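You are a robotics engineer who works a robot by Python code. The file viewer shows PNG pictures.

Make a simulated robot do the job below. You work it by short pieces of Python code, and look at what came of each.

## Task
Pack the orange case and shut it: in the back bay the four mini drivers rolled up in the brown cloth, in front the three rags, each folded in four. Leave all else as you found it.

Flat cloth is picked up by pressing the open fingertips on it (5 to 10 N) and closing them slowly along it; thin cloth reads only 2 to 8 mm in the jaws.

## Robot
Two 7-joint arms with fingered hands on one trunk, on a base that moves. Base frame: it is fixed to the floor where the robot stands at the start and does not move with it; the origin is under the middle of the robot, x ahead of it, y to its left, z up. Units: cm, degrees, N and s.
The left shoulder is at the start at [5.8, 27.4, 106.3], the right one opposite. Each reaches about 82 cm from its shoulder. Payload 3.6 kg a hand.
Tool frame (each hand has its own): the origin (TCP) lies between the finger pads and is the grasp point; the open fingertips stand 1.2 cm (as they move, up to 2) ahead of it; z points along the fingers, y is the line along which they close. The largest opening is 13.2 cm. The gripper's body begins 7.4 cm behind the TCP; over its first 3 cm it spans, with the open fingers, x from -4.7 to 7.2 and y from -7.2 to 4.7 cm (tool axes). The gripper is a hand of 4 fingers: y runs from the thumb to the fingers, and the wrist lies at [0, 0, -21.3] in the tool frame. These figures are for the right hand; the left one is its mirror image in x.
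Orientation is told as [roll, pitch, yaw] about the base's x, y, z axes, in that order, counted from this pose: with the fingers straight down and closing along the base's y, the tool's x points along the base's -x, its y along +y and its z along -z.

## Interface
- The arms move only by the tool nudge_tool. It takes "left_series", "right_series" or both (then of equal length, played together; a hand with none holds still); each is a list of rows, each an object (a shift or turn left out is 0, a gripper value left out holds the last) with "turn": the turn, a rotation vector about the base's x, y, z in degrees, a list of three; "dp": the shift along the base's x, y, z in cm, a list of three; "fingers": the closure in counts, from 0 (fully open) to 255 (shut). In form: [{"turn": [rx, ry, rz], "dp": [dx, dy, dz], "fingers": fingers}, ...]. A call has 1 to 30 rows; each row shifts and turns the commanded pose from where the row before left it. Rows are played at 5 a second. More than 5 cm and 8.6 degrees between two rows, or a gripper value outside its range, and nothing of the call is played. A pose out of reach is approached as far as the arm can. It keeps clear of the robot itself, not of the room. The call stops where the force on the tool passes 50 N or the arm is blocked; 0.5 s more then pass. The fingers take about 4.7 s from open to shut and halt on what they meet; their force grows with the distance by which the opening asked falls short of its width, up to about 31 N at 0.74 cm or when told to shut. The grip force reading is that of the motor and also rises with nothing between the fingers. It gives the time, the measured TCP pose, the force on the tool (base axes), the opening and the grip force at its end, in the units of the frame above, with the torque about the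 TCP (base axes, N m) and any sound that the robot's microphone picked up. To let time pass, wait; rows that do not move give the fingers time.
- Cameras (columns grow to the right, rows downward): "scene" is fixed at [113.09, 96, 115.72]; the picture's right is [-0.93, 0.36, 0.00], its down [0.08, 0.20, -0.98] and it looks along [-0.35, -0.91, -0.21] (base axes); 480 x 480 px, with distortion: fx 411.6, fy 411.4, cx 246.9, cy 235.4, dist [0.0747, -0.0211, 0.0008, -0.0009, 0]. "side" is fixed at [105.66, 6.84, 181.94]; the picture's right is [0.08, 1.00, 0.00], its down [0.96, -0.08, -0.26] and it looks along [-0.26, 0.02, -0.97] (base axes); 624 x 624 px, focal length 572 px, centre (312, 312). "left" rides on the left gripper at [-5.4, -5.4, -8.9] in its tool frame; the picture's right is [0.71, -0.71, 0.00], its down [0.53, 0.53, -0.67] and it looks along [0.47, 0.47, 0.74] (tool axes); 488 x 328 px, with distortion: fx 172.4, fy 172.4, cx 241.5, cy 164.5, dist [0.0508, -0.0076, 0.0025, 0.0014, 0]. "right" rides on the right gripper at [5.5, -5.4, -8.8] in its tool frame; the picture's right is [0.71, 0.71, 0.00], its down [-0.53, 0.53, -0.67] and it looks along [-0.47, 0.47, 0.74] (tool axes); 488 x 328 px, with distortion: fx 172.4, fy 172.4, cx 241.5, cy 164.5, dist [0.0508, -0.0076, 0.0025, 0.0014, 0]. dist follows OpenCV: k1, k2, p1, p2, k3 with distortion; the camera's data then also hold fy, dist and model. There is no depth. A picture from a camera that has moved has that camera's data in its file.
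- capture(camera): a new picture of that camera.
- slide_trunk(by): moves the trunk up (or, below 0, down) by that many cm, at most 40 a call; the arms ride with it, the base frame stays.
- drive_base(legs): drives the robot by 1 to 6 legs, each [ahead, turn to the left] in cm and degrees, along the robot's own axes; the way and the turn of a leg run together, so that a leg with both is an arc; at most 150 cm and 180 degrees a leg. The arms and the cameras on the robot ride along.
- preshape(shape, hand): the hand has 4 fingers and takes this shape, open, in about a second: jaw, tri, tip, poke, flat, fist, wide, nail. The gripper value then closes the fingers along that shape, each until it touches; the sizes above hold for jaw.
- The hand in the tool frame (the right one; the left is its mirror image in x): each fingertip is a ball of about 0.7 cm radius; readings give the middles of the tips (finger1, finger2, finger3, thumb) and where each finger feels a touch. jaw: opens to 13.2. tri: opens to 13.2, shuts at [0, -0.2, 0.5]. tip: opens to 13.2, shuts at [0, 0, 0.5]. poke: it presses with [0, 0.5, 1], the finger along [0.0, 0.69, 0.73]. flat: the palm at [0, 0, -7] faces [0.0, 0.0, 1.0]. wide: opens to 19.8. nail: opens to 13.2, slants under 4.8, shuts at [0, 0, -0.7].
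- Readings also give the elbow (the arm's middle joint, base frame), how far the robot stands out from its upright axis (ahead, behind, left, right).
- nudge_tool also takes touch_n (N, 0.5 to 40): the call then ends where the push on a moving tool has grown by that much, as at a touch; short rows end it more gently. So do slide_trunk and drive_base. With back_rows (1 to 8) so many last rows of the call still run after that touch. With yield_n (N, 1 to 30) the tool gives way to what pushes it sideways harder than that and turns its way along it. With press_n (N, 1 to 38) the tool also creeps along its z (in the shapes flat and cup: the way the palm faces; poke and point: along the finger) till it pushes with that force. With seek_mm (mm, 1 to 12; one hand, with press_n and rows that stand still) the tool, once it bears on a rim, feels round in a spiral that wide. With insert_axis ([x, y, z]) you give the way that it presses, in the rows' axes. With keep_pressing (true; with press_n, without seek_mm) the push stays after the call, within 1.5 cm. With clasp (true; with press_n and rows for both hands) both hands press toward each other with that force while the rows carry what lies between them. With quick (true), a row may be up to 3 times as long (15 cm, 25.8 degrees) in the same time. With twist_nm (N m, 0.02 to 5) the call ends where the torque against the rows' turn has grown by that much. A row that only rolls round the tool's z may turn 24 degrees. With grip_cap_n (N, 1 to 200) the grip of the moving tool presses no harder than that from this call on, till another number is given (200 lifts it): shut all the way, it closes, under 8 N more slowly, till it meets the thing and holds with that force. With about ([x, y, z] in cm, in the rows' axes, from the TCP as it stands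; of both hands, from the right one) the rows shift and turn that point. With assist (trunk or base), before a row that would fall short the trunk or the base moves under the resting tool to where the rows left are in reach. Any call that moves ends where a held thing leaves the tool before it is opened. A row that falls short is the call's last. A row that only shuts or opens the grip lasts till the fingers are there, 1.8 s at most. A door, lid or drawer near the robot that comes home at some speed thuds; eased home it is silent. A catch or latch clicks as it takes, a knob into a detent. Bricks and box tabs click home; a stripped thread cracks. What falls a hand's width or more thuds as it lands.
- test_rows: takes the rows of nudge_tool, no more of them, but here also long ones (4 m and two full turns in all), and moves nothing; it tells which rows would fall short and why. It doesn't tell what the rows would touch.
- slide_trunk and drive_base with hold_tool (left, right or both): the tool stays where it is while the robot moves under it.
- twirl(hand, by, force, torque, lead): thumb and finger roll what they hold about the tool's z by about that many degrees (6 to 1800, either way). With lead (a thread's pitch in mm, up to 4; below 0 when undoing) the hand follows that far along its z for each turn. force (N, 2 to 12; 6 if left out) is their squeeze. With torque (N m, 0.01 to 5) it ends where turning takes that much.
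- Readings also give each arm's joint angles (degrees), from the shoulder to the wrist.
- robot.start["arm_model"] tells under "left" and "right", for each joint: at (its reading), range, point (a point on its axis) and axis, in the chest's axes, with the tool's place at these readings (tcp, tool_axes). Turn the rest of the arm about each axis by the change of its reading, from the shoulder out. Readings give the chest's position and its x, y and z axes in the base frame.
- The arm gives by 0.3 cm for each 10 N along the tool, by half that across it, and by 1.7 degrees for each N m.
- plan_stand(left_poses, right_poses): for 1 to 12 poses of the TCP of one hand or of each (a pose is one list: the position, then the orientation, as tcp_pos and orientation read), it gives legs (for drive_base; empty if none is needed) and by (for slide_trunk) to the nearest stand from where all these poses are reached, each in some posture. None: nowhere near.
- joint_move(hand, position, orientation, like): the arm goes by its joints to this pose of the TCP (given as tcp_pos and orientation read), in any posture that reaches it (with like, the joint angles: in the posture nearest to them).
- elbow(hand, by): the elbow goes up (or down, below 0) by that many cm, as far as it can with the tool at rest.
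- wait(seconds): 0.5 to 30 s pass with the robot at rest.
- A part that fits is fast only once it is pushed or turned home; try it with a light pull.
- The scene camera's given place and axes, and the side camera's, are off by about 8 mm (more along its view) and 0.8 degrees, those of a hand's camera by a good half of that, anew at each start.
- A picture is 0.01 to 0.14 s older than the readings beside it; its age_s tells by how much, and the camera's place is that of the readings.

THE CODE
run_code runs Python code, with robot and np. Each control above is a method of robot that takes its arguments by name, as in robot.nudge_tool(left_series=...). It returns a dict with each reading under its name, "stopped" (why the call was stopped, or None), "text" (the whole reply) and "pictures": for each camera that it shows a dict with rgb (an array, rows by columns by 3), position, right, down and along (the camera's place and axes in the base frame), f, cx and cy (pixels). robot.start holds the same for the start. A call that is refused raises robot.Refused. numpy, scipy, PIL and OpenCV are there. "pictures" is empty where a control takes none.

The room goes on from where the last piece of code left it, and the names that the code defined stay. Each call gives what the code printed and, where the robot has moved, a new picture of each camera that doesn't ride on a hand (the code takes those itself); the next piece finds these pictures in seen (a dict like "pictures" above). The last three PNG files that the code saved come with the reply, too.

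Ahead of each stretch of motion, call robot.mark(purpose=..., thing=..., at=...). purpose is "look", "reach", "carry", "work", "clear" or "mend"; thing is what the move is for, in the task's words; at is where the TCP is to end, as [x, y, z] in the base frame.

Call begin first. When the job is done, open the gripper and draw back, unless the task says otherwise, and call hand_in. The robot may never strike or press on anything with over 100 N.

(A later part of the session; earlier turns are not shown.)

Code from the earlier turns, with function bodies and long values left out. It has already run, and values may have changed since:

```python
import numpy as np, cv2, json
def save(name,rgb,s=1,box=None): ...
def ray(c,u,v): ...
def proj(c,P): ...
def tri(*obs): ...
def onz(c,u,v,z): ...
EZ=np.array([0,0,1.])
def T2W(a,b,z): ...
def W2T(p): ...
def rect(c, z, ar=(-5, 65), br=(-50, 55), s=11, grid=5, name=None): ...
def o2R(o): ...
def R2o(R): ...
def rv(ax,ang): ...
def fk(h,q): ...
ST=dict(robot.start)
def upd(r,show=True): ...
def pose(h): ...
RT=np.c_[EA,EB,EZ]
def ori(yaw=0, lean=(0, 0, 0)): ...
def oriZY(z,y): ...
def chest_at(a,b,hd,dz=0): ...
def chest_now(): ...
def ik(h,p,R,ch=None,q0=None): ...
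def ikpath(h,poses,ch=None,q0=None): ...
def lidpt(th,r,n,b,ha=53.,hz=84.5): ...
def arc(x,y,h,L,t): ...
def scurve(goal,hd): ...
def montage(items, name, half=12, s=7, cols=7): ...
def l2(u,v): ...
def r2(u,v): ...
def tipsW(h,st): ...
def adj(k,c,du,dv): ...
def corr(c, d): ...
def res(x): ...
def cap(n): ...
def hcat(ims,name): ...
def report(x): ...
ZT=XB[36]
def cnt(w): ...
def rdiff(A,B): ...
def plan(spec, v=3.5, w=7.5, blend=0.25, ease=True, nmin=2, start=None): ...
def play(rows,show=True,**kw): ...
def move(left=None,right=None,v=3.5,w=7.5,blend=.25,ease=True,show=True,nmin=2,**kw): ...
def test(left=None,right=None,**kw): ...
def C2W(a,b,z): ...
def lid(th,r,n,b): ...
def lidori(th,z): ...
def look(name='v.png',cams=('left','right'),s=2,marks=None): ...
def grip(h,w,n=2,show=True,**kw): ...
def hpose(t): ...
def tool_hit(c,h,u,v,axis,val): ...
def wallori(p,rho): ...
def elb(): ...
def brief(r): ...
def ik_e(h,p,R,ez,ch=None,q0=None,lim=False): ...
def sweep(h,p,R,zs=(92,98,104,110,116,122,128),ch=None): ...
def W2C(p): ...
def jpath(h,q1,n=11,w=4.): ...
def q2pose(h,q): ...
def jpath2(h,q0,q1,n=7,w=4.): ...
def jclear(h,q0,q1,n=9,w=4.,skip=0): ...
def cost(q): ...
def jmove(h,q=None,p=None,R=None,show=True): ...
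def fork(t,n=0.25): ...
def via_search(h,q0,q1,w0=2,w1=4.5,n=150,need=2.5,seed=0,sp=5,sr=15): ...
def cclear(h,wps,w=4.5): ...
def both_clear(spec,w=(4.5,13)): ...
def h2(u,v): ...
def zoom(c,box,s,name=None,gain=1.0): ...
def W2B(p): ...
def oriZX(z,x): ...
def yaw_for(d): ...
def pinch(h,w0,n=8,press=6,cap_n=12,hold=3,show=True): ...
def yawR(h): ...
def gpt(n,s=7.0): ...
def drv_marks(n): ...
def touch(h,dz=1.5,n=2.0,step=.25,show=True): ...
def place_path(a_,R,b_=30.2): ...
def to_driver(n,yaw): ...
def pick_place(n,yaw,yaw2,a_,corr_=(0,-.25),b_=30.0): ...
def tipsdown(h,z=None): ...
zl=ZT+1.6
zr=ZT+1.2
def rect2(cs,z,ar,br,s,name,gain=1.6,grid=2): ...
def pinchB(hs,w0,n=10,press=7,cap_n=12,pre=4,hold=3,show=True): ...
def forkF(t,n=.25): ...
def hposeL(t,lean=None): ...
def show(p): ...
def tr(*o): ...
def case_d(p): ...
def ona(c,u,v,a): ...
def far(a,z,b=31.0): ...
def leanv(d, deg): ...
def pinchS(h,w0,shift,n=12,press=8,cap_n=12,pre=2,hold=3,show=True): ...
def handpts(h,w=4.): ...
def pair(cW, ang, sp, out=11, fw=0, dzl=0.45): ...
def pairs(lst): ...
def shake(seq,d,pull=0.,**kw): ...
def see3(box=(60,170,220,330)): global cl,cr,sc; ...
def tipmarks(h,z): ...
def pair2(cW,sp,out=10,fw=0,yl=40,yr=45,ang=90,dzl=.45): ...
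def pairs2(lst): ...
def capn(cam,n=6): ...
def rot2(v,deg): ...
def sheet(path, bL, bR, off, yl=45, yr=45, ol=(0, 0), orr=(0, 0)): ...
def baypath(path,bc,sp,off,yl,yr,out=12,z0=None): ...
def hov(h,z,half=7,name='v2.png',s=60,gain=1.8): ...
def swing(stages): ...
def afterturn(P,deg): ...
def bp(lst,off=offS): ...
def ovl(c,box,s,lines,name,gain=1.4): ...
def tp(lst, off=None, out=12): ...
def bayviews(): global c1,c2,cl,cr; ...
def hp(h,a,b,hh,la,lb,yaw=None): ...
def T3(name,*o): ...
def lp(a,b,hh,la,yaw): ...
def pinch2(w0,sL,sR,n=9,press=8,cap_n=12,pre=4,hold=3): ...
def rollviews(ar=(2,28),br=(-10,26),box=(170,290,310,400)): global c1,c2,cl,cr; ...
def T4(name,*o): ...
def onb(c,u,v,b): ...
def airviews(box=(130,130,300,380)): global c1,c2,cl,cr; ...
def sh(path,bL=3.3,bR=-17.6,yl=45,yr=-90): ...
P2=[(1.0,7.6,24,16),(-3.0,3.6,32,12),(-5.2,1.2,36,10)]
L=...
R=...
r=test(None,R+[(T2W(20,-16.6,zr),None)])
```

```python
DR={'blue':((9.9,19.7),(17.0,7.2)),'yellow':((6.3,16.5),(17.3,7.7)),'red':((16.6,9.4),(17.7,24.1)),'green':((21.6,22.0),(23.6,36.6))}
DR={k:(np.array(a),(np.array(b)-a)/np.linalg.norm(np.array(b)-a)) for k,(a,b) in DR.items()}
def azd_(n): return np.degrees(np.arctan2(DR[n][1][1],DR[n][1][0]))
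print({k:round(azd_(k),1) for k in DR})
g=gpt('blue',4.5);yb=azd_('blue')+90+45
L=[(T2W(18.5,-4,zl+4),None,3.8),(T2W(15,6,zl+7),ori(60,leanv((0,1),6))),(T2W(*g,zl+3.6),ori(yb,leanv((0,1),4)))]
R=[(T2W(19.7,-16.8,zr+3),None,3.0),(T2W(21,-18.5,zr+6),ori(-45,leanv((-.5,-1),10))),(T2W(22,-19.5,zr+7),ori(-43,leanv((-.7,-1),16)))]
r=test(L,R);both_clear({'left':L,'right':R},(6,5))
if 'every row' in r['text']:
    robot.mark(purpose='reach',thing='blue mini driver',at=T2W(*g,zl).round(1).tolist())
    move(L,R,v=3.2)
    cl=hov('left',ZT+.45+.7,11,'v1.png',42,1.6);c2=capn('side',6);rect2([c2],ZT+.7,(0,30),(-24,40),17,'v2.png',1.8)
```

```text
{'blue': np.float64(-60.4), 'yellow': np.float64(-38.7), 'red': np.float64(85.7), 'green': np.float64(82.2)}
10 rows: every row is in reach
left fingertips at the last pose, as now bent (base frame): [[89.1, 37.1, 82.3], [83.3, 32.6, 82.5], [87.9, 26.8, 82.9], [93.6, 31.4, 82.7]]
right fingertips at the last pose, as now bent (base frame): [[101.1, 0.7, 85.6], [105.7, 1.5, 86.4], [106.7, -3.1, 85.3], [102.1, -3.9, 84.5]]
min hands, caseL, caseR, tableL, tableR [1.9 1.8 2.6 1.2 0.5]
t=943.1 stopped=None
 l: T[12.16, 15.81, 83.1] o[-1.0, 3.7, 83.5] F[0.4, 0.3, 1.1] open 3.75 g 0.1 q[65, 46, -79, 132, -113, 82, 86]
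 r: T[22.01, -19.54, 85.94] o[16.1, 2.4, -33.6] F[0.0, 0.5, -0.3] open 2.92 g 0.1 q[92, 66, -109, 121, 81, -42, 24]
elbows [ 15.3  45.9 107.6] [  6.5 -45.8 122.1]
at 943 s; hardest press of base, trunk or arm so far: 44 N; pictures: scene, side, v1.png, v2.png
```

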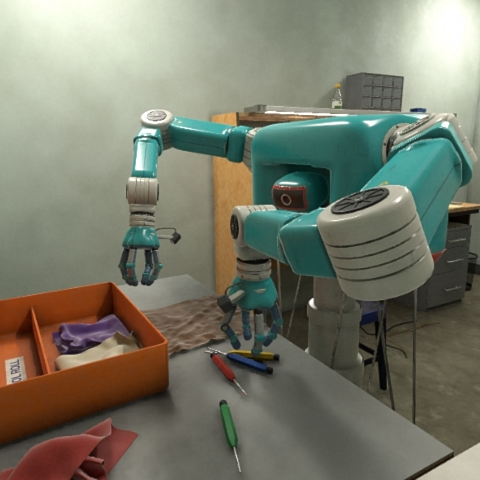

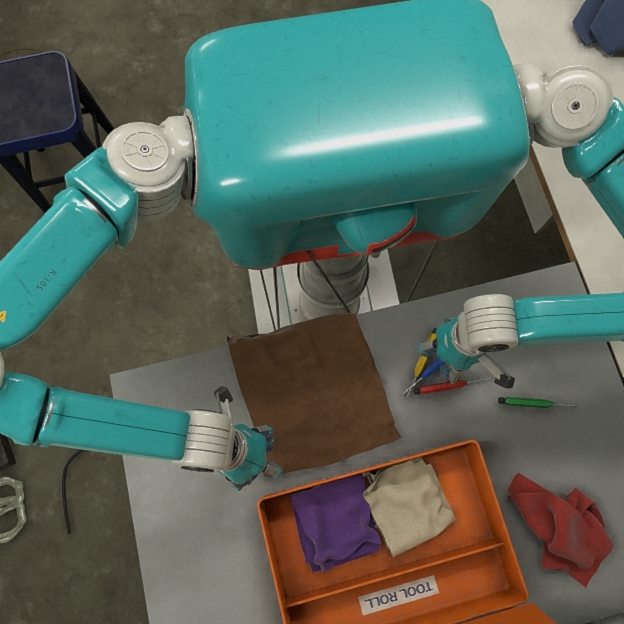

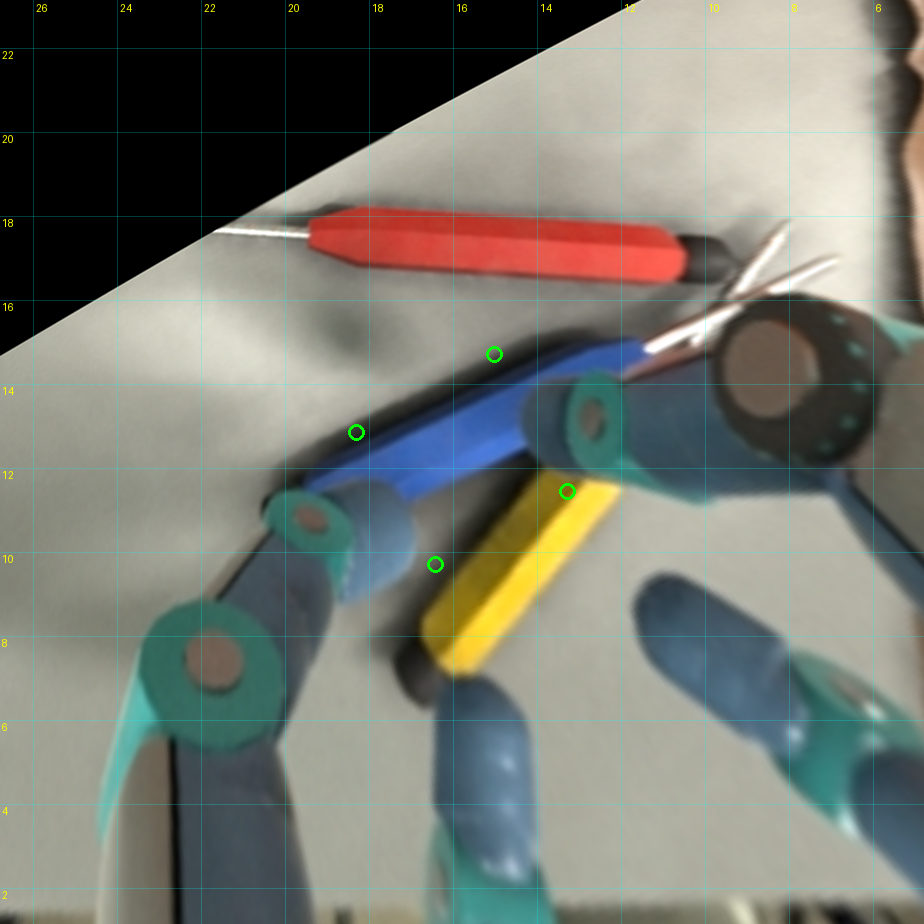

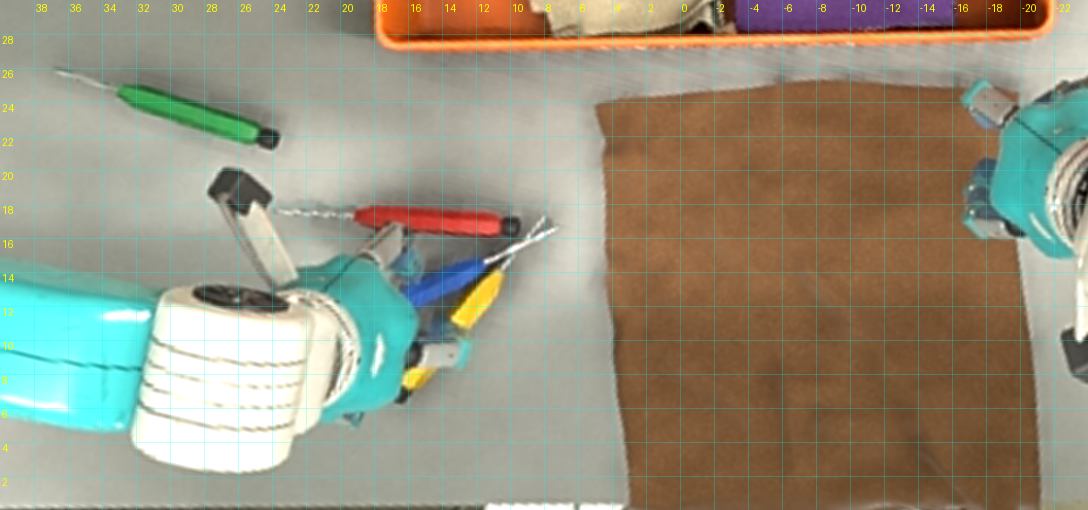

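```python
def setDR(n,a,b): a=np.array(a,float);DR[n]=(a,(np.array(b)-a)/np.linalg.norm(np.array(b)-a))
setDR('blue',(10.8,20.4),(17.0,6.9));setDR('green',(21.7,23.6),(26,36.8));setDR('red',(16.95,9.3),(17.7,21.6))
BC=-7.9
def pickL(n,s,yaw,w=3.5):
    g=gpt(n,s);Rg=ori(yaw,leanv((0,1),2))
    move([(T2W(*g,zl+2.2),Rg,w),(T2W(*g,zl+.15),Rg)],None,v=1.4,show=False,touch_n=3)
    print('down',W2T(pose('left')[0]).round(2),ST['stopped'])
    upd(robot.nudge_tool(left_series=[{'fingers':cnt(1.2)},{'dp':[0,0,0]}],grip_cap_n=7))
def placeL(n,s,yaw,a_,capleft,hh=.5,lean=3):
    pl,Rl_=pose('left');az0=azd_(n);az1=-88 if capleft else 92
    dy=(az1-az0+180)%360-180;R2=ori(yaw+dy,leanv((0,1),lean))
    b_=BC+(7.35-s)*(1 if capleft else -1);aa=a_-0.035*(b_-BC)
    robot.mark(purpose='carry',thing=n+' mini driver onto the brown cloth',at=T2W(aa,b_,zl+hh).round(1).tolist())
    return [(pl+3.2*EZ,Rl_),(T2W(aa,b_+5,zl+4.2),R2),(T2W(aa,b_,zl+2.6),R2),(T2W(aa,b_,zl+hh),R2)]
yb=azd_('blue')+135
pickL('blue',3.0,yb)
P=placeL('blue',3.0,yb,17.3,True);test(P,None);both_clear({'left':P},(2.5,3))
```

```text
down [12.02 17.65 79.6 ] stopped in row 6 (left hand): the force on the tool changed by as much as was asked; the commanded pose now lies on the row's line, as far along as the tool got
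t=946.8 stopped=None
 l: T[12.02, 17.64, 79.57] o[-0.6, 2.0, 79.3] F[0.6, 0.6, 1.5] open 2.46 g 6.8 q[62, 47, -83, 130, -118, 80, 80]
 r: T[22.04, -19.55, 85.85] o[16.1, 2.4, -33.7] F[0.0, 0.5, -0.2] open 2.92 g 0.0 q[92, 66, -108, 120, 81, -42, 24]
  left_mean force: [0.52, 0.73, 1.79]
  left_touch: [[-1.4, 0.35, 0.43], [-0.32, 1.45, 0.46], [1.46, -0.3, 0.42], [0.34, -1.35, 0.41]]
  right_mean force: [0.04, 0.47, -0.27]
elbows [ 14.4  46.8 106.2] [  6.5 -45.7 122. ]
10 rows: every row is in reach
left fingertips at the last pose, as now bent (base frame): [[97.5, 15.1, 79.6], [95.1, 14.7, 79.5], [95.6, 12.3, 79.7], [97.9, 12.8, 79.7]]
min hands, caseL, caseR, tableL, tableR [9.  1.8 3.2 0.8 6.2]
at 947 s; hardest press of base, trunk or arm so far: 44 N; pictures: scene, side
```

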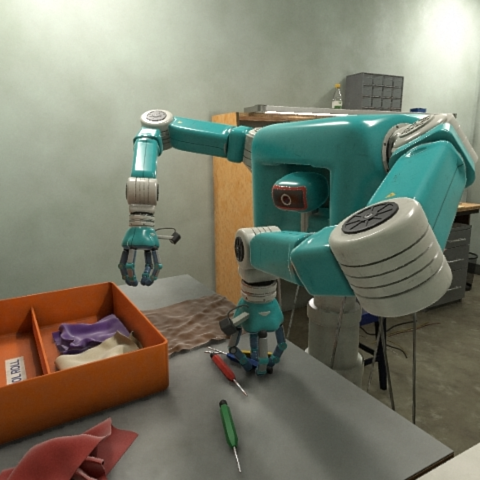

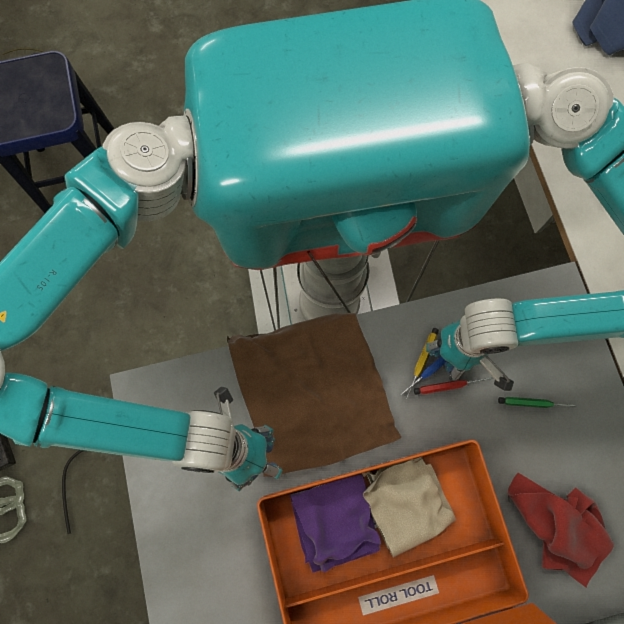

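```python
r=move(P,None,v=3.0)
if r['stopped'] is None:
    grip('left',3.5,n=1,show=False)
    pl,Rl_=pose('left');g=gpt('red',7.2);yr_=azd_('red')-90+45;Rg=ori(yr_,leanv((0,1),7))
    for ln in(7,10):
        test([(T2W(15.7,-8.05,zl+.8),ori(47,leanv((0,1),ln)))],None)
    robot.mark(purpose='reach',thing='red mini driver',at=T2W(*g,zl).round(1).tolist())
    move([(pl+3.2*EZ,Rl_),(T2W(g[0],g[1]-4,zl+4.6),Rg),(T2W(*g,zl+3.6),Rg)],None,v=3.2)
    cl=hov('left',ZT+.45+.7,11,'v1.png',42,1.6);c2=capn('side',6);rect2([c2],ZT+.7,(0,30),(-24,40),17,'v2.png',1.8)
```

```text
t=949.6 stopped=None
 l: T[17.12, -3.55, 79.98] o[-2.3, 2.3, 55.6] F[0.6, 0.7, 1.6] open 2.46 g 7.2 q[75, 11, -81, 89, -109, 80, 54]
 r: T[22.04, -19.55, 85.85] o[16.1, 2.4, -33.7] F[0.0, 0.5, -0.3] open 2.92 g 0.0 q[92, 66, -108, 120, 81, -42, 24]
  left_touch: [[-1.43, 0.35, 0.41], [-0.3, 1.36, 0.39], [1.4, -0.28, 0.37], [0.31, -1.32, 0.41]]
elbows [ 17.8  26.2 106. ] [  6.5 -45.7 122. ]
3 rows: every row is in reach
left fingertips at the last pose, as now bent (base frame): [[97.2, 11.0, 79.6], [93.7, 10.4, 79.6], [94.4, 6.9, 80.0], [97.9, 7.6, 80.0]]
3 rows: every row is in reach
left fingertips at the last pose, as now bent (base frame): [[97.2, 10.9, 79.5], [93.7, 10.3, 79.5], [94.4, 6.9, 80.1], [97.9, 7.6, 80.1]]
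t=953.0 stopped=None
 l: T[17.34, 16.53, 83.07] o[-5.1, 4.7, 50.5] F[0.3, 0.6, 1.5] open 3.59 g 0.1 q[67, 51, -79, 124, -108, 74, 43]
 r: T[22.04, -19.55, 85.85] o[16.1, 2.4, -33.7] F[0.0, 0.5, -0.2] open 2.92 g 0.1 q[92, 66, -109, 120, 81, -42, 24]
elbows [ 15.   47.5 109.7] [  6.5 -45.7 122. ]
at 953 s; hardest press of base, trunk or arm so far: 44 N; pictures: scene, side, v1.png, v2.png
```

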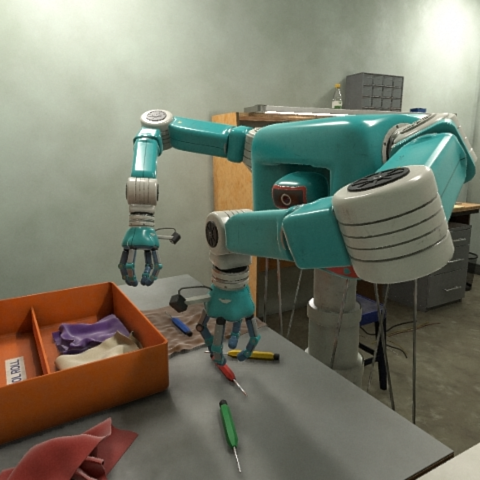

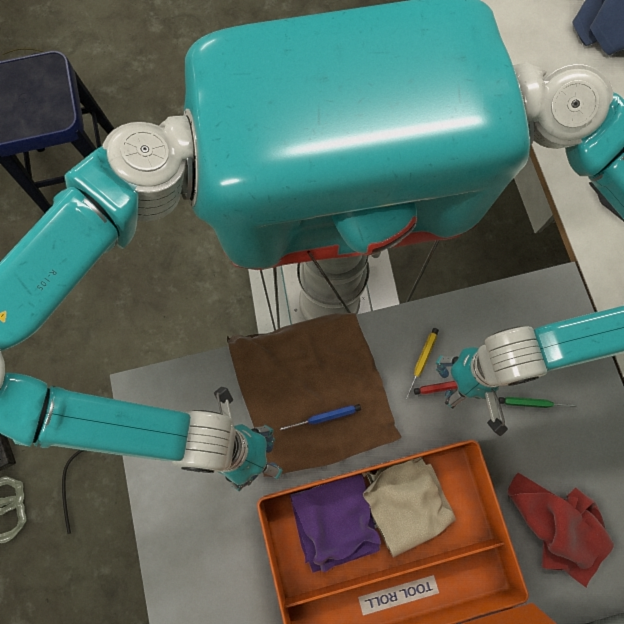

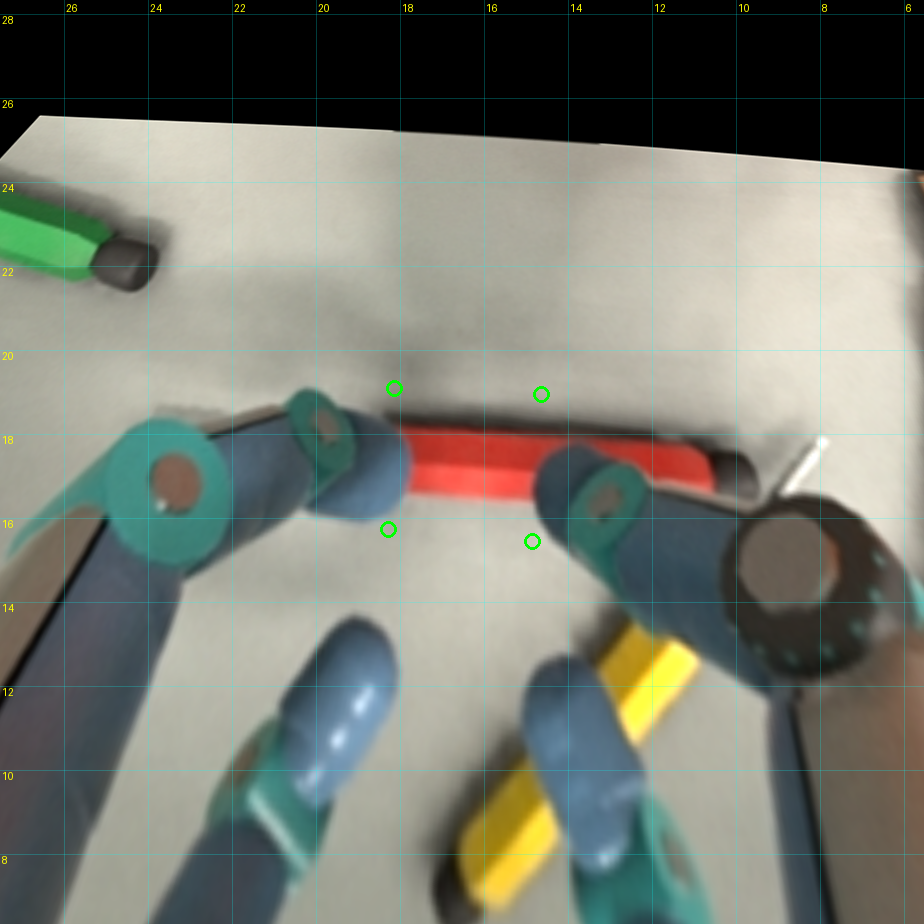

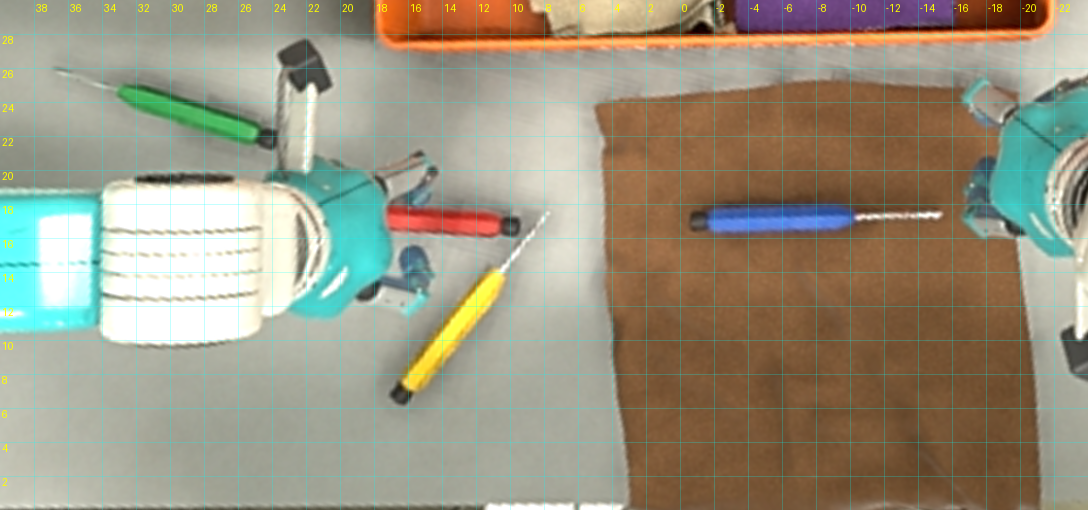

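```python
def pickL(n,s,yaw,w=3.5,lean=2):
    g=gpt(n,s);Rg=ori(yaw,leanv((0,1),lean))
    move([(T2W(*g,zl+.3+lean*.025),Rg)],None,v=1.3,show=False)
    upd(robot.nudge_tool(left_series=[{'fingers':cnt(1.2)},{'dp':[0,0,0]}],grip_cap_n=7),False)
    print(n,W2T(pose('left')[0]).round(2),ST['left_opening'],ST['left_force'],ST.get('left_touch'))
    return 2.0<ST['left_opening']<2.9
def nextL(n,s,lean=2,capleft=False):
    pl,Rl_=pose('left');g=gpt(n,s);y=azd_(n)+(135 if capleft else -45);Rg=ori(y,leanv((0,1),lean))
    robot.mark(purpose='reach',thing=n+' mini driver',at=T2W(*g,zl).round(1).tolist())
    P=[(pl+2.4*EZ,Rl_),(T2W(g[0],g[1]-4,zl+4.6),Rg),(T2W(*g,zl+3.6),Rg)]
    both_clear({'left':P},(3.5,3));move(P,None,v=3.2)
    global cl,c2
    cl=hov('left',ZT+.45+.7,11,'v1.png',42,1.6);c2=capn('side',6);rect2([c2],ZT+.7,(0,30),(-24,40),17,'v2.png',1.8);return y
setDR('red',(16.9,9.35),(17.6,21.6));yr_=azd_('red')-45
setDR('yellow',(6.3,16.9),(17.8,7.9))
if pickL('red',6.8,yr_,lean=6):
    P=placeL('red',6.8,yr_,15.8,False,hh=2.0,lean=6);r=test(P,None)
    if 'every row' in r['text']:
        r=move(P,None,v=3.0)
        if r['stopped'] is None:
            grip('left',3.5,n=1,show=False)
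            yy=nextL('yellow',5.0,2,True)
```

```text
red [17.34 16.13 79.94] 2.23 [0.3, 0.7, 2.1] [[-1.37, 0.28, 0.61], [-0.32, 1.23, 0.67], [1.3, -0.37, 1.05], [0.24, -1.16, 0.71]]
11 rows: every row is in reach
left fingertips at the last pose, as now bent (base frame): [[96.8, 9.9, 80.8], [94.6, 9.5, 80.8], [95.1, 7.4, 81.2], [97.2, 7.8, 81.2]]
t=958.1 stopped=None
 l: T[15.81, -8.49, 81.4] o[-4.3, 4.6, 55.9] F[0.4, 0.6, 1.3] open 2.23 g 6.9 q[77, 4, -80, 84, -108, 78, 55]
 r: T[22.05, -19.55, 85.85] o[16.1, 2.4, -33.7] F[0.1, 0.5, -0.2] open 2.92 g 0.0 q[92, 66, -108, 120, 81, -42, 24]
  left_touch: [[-1.29, 0.26, 0.62], [-0.3, 1.34, 0.61], [1.37, -0.39, 0.99], [0.26, -1.19, 0.71]]
elbows [ 17.   22.5 106.3] [  6.5 -45.7 122. ]
min hands, caseL, caseR, tableL, tableR [5.3 4.3 3.2 2.8 6.2]
t=961.8 stopped=None
 l: T[10.15, 13.86, 83.05] o[0.4, 1.9, 106.0] F[0.2, 0.3, 1.3] open 3.45 g 0.0 q[63, 40, -77, 132, -114, 90, 114]
 r: T[22.03, -19.56, 85.85] o[16.1, 2.4, -33.7] F[0.0, 0.5, -0.2] open 2.92 g 0.1 q[92, 66, -108, 120, 81, -42, 24]
elbows [ 15.8  43.  104.9] [  6.5 -45.7 122. ]
at 962 s; hardest press of base, trunk or arm so far: 44 N; pictures: scene, side, v1.png, v2.png
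```

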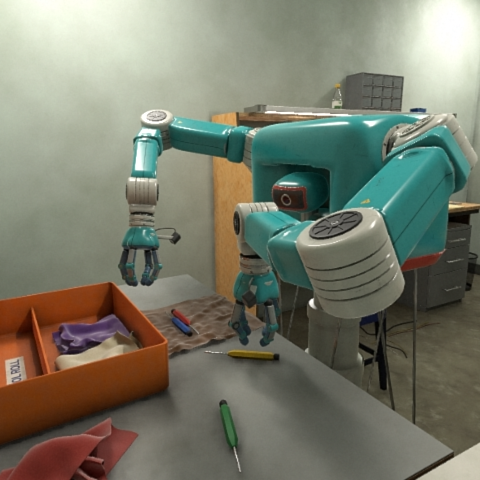

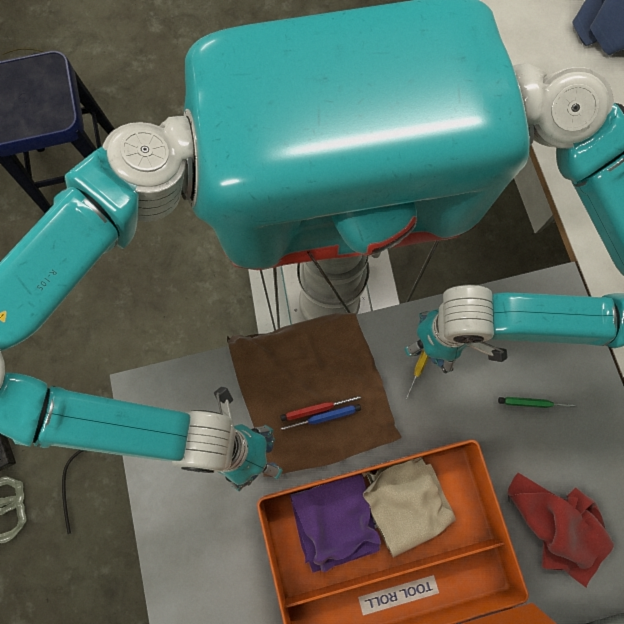

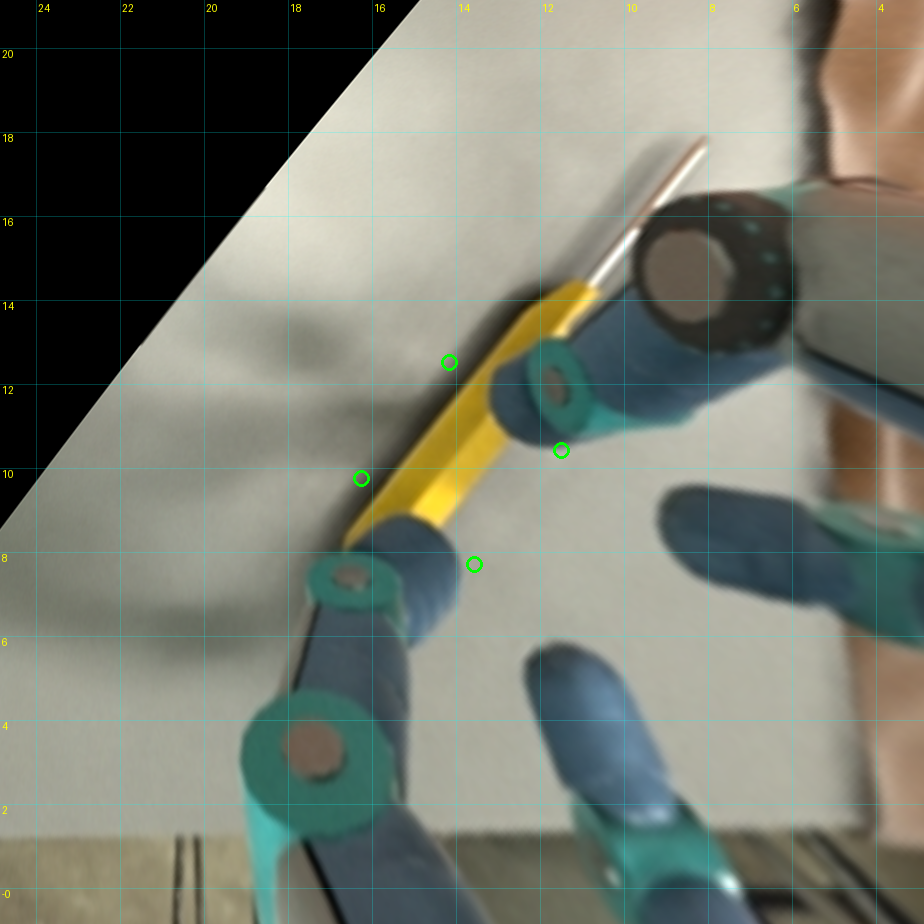

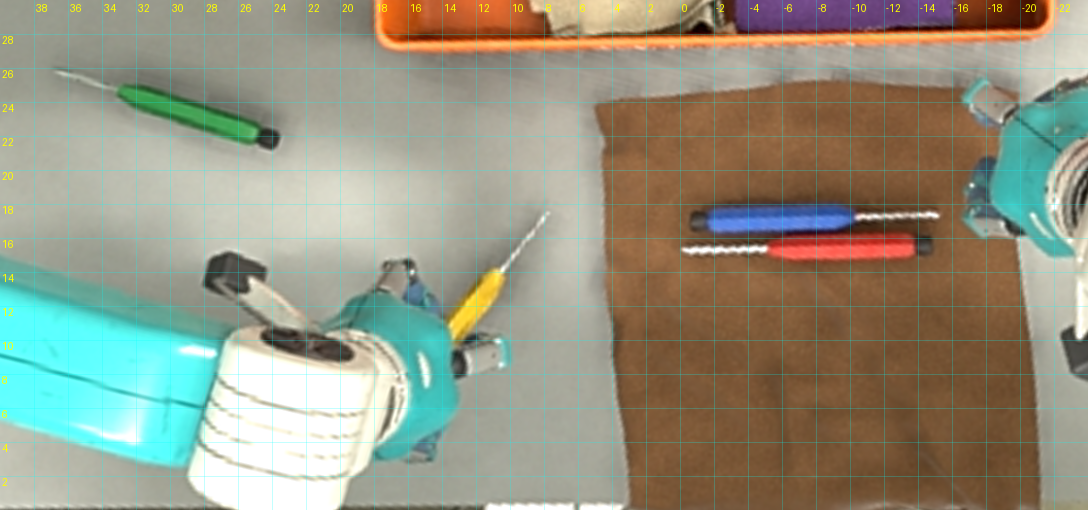

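```python
setDR('yellow',(6.45,17.2),(17.9,8.05));yy=azd_('yellow')+135
if pickL('yellow',5.0,yy,lean=2):
    P=placeL('yellow',5.0,yy,14.3,True,hh=1.85,lean=2);r=test(P,None)
    if 'every row' in r['text']:
        r=move(P,None,v=3.0)
        if r['stopped'] is None:
            grip('left',3.5,n=1,show=False)
            yg=nextL('green',6.8,6,False)
```

```text
yellow [10.39 14.04 79.83] 2.07 [0.4, 0.3, 1.4] [[-1.3, 0.32, 0.59], [-0.3, 1.26, 0.65], [1.38, -0.36, 0.75], [0.27, -1.22, 0.58]]
12 rows: every row is in reach
left fingertips at the last pose, as now bent (base frame): [[94.8, 12.6, 80.9], [92.6, 12.1, 80.9], [93.0, 9.9, 81.0], [95.2, 10.4, 80.9]]
t=967.4 stopped=None
 l: T[14.18, -5.59, 81.25] o[-1.8, 1.5, 56.2] F[0.3, 0.6, 1.3] open 2.05 g 7.3 q[77, 7, -81, 90, -108, 82, 60]
 r: T[22.04, -19.55, 85.85] o[16.1, 2.4, -33.7] F[0.0, 0.4, -0.2] open 2.92 g 0.1 q[92, 66, -108, 120, 81, -42, 24]
  left_touch: [[-1.37, 0.34, 0.72], [-0.3, 1.18, 0.64], [1.42, -0.27, 0.67], [0.39, -1.24, 0.62]]
elbows [ 17.4  23.8 106.4] [  6.5 -45.7 122. ]
min hands, caseL, caseR, tableL, tableR [7.9 2.7 3.2 2.8 6.2]
t=972.3 stopped=None
 l: T[23.86, 30.08, 83.18] o[-5.2, 2.6, 36.0] F[0.6, 0.3, 1.6] open 3.54 g 0.1 q[64, 70, -78, 116, -98, 67, 0]
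 r: T[22.04, -19.55, 85.85] o[16.1, 2.4, -33.6] F[0.0, 0.4, -0.1] open 2.92 g 0.1 q[92, 66, -108, 120, 81, -42, 24]
elbows [  9.1  55.4 113.7] [  6.5 -45.7 122. ]
at 972 s; hardest press of base, trunk or arm so far: 44 N; pictures: scene, side, v1.png, v2.png
```

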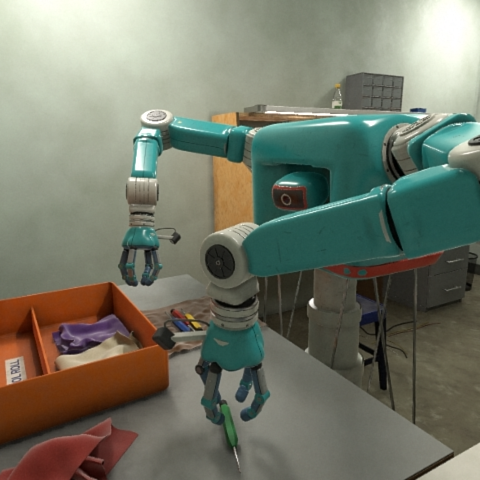

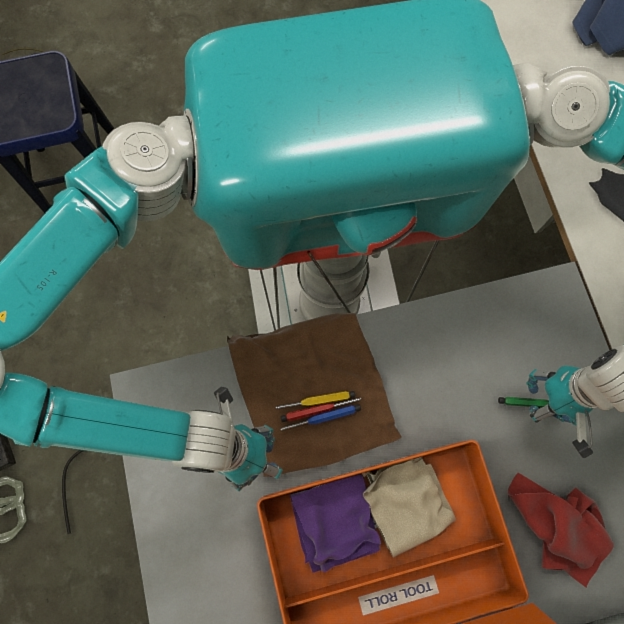

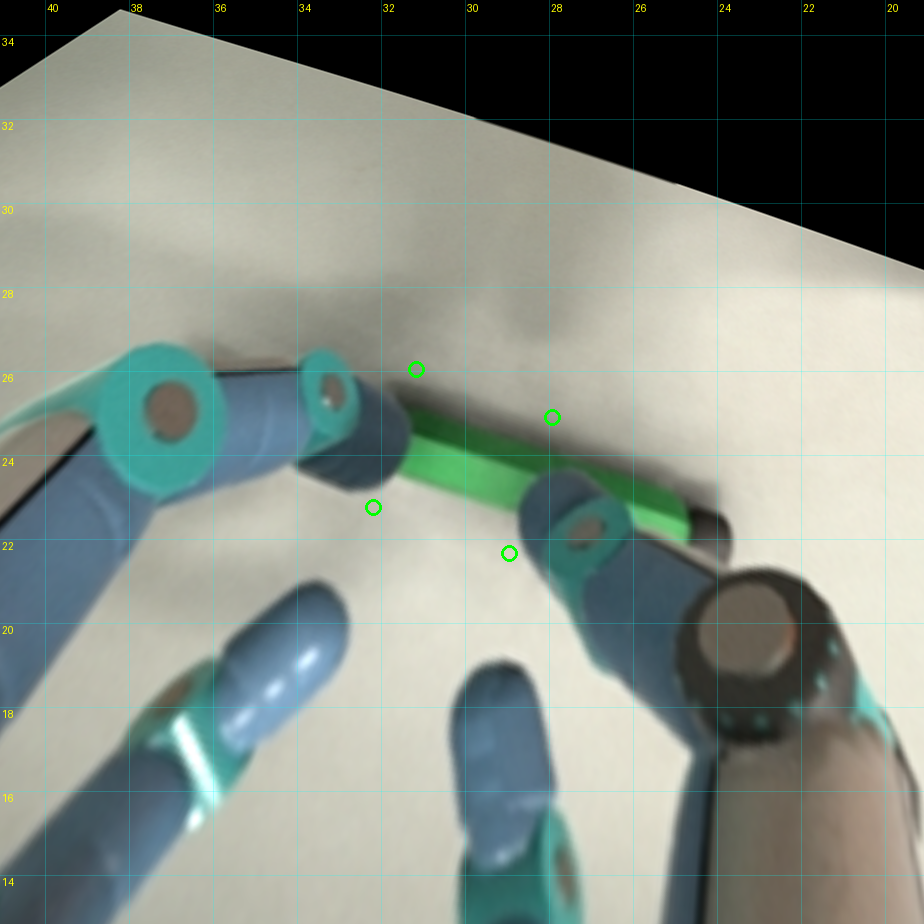

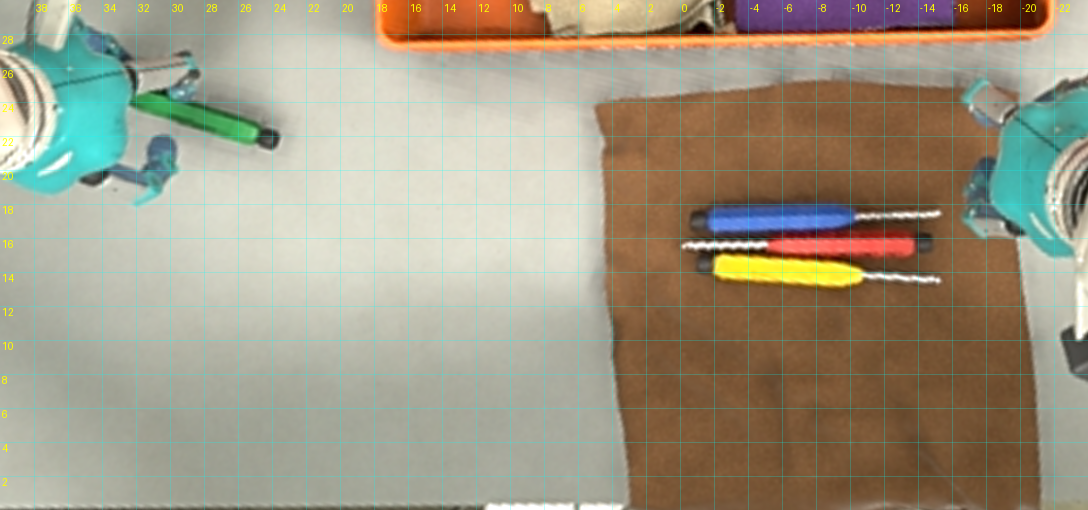

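```python
setDR('green',(21.85,23.65),(26.0,36.8));yg=azd_('green')-45
if pickL('green',6.8,yg,lean=6):
    P=placeL('green',6.8,yg,12.55,False,hh=2.0,lean=6)
    P.insert(1,(T2W(17,18,zl+4.5),ori(38,leanv((0,1),6))))
    P=[(p,ori(45,leanv((0,1),6)) if i>1 else R_) for i,(p,R_) in enumerate(P)]
    r=test(P,None);both_clear({'left':P},(2.5,3))
    if 'every row' in r['text']:
        r=move(P,None,v=3.3)
        if r['stopped'] is None:
            grip('left',3.5,n=1,show=False)
            pl,Rl_=pose('left')
            L=[(pl+2.4*EZ,Rl_,3.0),(T2W(18,0,zl+5.5),ori(95,leanv((-.5,1),8))),(T2W(22.2,2.9,zl+3.6),ori(135,leanv((-1,.3),8)))]
            R=[(None,None),(T2W(22.5,-18.8,zr+5),ori(-44,leanv((-1,-.8),12))),(T2W(23.0,-18.2,zr+3.6),ori(-43,leanv((-1,-.2),9)))]
            r=test(L,R);both_clear({'left':L,'right':R},(3,3))
```

```text
green [23.87 30.1  79.91] 2.23 [0.4, 0.5, 2.0] [[-1.35, 0.27, 0.44], [-0.3, 1.31, 0.64], [1.32, -0.46, 0.91], [0.29, -1.26, 0.61]]
15 rows: every row is in reach
left fingertips at the last pose, as now bent (base frame): [[93.7, 9.4, 80.9], [91.5, 9.1, 80.9], [91.9, 6.8, 81.2], [94.0, 7.3, 81.1]]
min hands, caseL, caseR, tableL, tableR [6.3 5.7 3.2 1.5 6.2]
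t=978.6 stopped=None
 l: T[12.61, -8.4, 81.37] o[-4.1, 4.4, 53.9] F[0.3, 0.7, 1.3] open 2.14 g 7.1 q[75, 4, -80, 89, -111, 81, 58]
 r: T[22.04, -19.55, 85.85] o[16.1, 2.4, -33.7] F[0.0, 0.5, -0.2] open 2.92 g 0.0 q[92, 66, -108, 120, 81, -42, 24]
  left_touch: [[-1.29, 0.24, 0.56], [-0.28, 1.15, 0.6], [1.34, -0.38, 1.04], [0.3, -1.3, 0.72]]
elbows [ 16.6  22.4 105.4] [  6.5 -45.7 122. ]
15 rows: every row is in reach
left fingertips at the last pose, as now bent (base frame): [[98.6, 22.2, 82.3], [99.1, 18.9, 82.4], [102.3, 19.5, 82.8], [101.9, 22.8, 82.7]]
right fingertips at the last pose, as now bent (base frame): [[102.9, 1.4, 82.0], [105.9, 2.0, 82.5], [106.4, -1.0, 82.4], [103.5, -1.5, 82.0]]
min hands, caseL, caseR, tableL, tableR [6.1 1.7 1.3 2.9 3.3]
at 980 s; hardest press of base, trunk or arm so far: 44 N; pictures: scene, side
```

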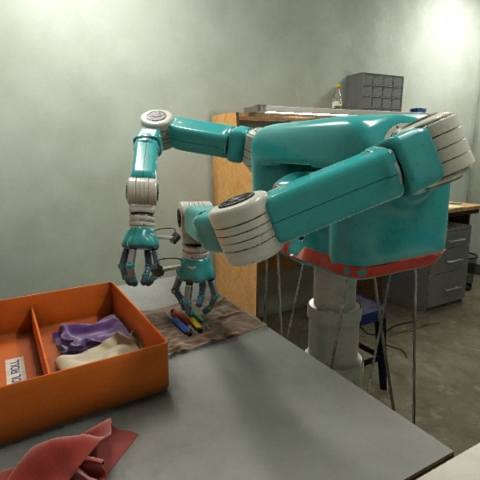

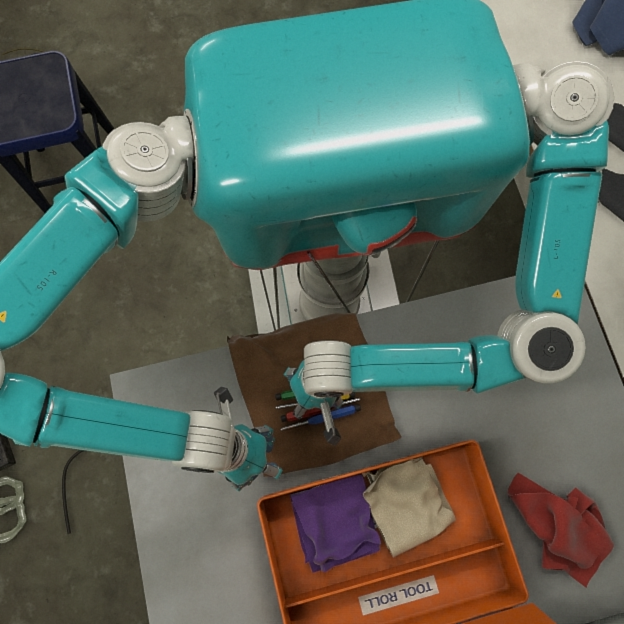

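```python
L=[(pl+2.4*EZ,Rl_,3.0),(T2W(18,0,zl+5.5),ori(-5,leanv((-.5,1),8))),(T2W(22.3,2.9,zl+3.6),ori(-43,leanv((-1,.3),8)))]
r=test(L,R);both_clear({'left':L,'right':R},(3,3))
if 'every row' in r['text']:
    robot.mark(purpose='reach',thing='brown cloth: far corners',at=T2W(22.3,2.9,zl).round(1).tolist())
    move(L,R,v=3)
    cl=hov('left',ZT+.6+.2,6,'v1.png',70,1.8);cr=hov('right',ZT+.3,6,'v2.png',70,1.8);c2=capn('side',6);rect2([c2],ZT+.7,(-4,28),(-24,10),28,'v3.png',1.8)
```

```text
15 rows: every row is in reach
left fingertips at the last pose, as now bent (base frame): [[102.6, 19.5, 82.8], [101.9, 22.9, 82.7], [98.7, 22.2, 82.3], [99.3, 18.9, 82.4]]
right fingertips at the last pose, as now bent (base frame): [[102.9, 1.5, 82.0], [105.9, 2.1, 82.5], [106.4, -0.9, 82.4], [103.5, -1.5, 82.0]]
min hands, caseL, caseR, tableL, tableR [6.  1.6 1.3 2.9 3.3]
t=983.2 stopped=None
 l: T[22.32, 2.82, 83.02] o[3.6, -7.1, -34.2] F[0.4, 0.5, 1.5] open 2.94 g 0.1 q[84, 24, -88, 99, -107, 74, -34]
 r: T[23.02, -18.21, 82.67] o[7.5, -5.1, -34.3] F[-0.1, 0.5, -0.4] open 2.92 g 0.1 q[92, 54, -110, 116, 74, -52, 35]
elbows [ 19.7  31.5 112.2] [ 10.9 -40.9 120.5]
at 983 s; hardest press of base, trunk or arm so far: 44 N; pictures: scene, side, v1.png, v2.png, v3.png
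```

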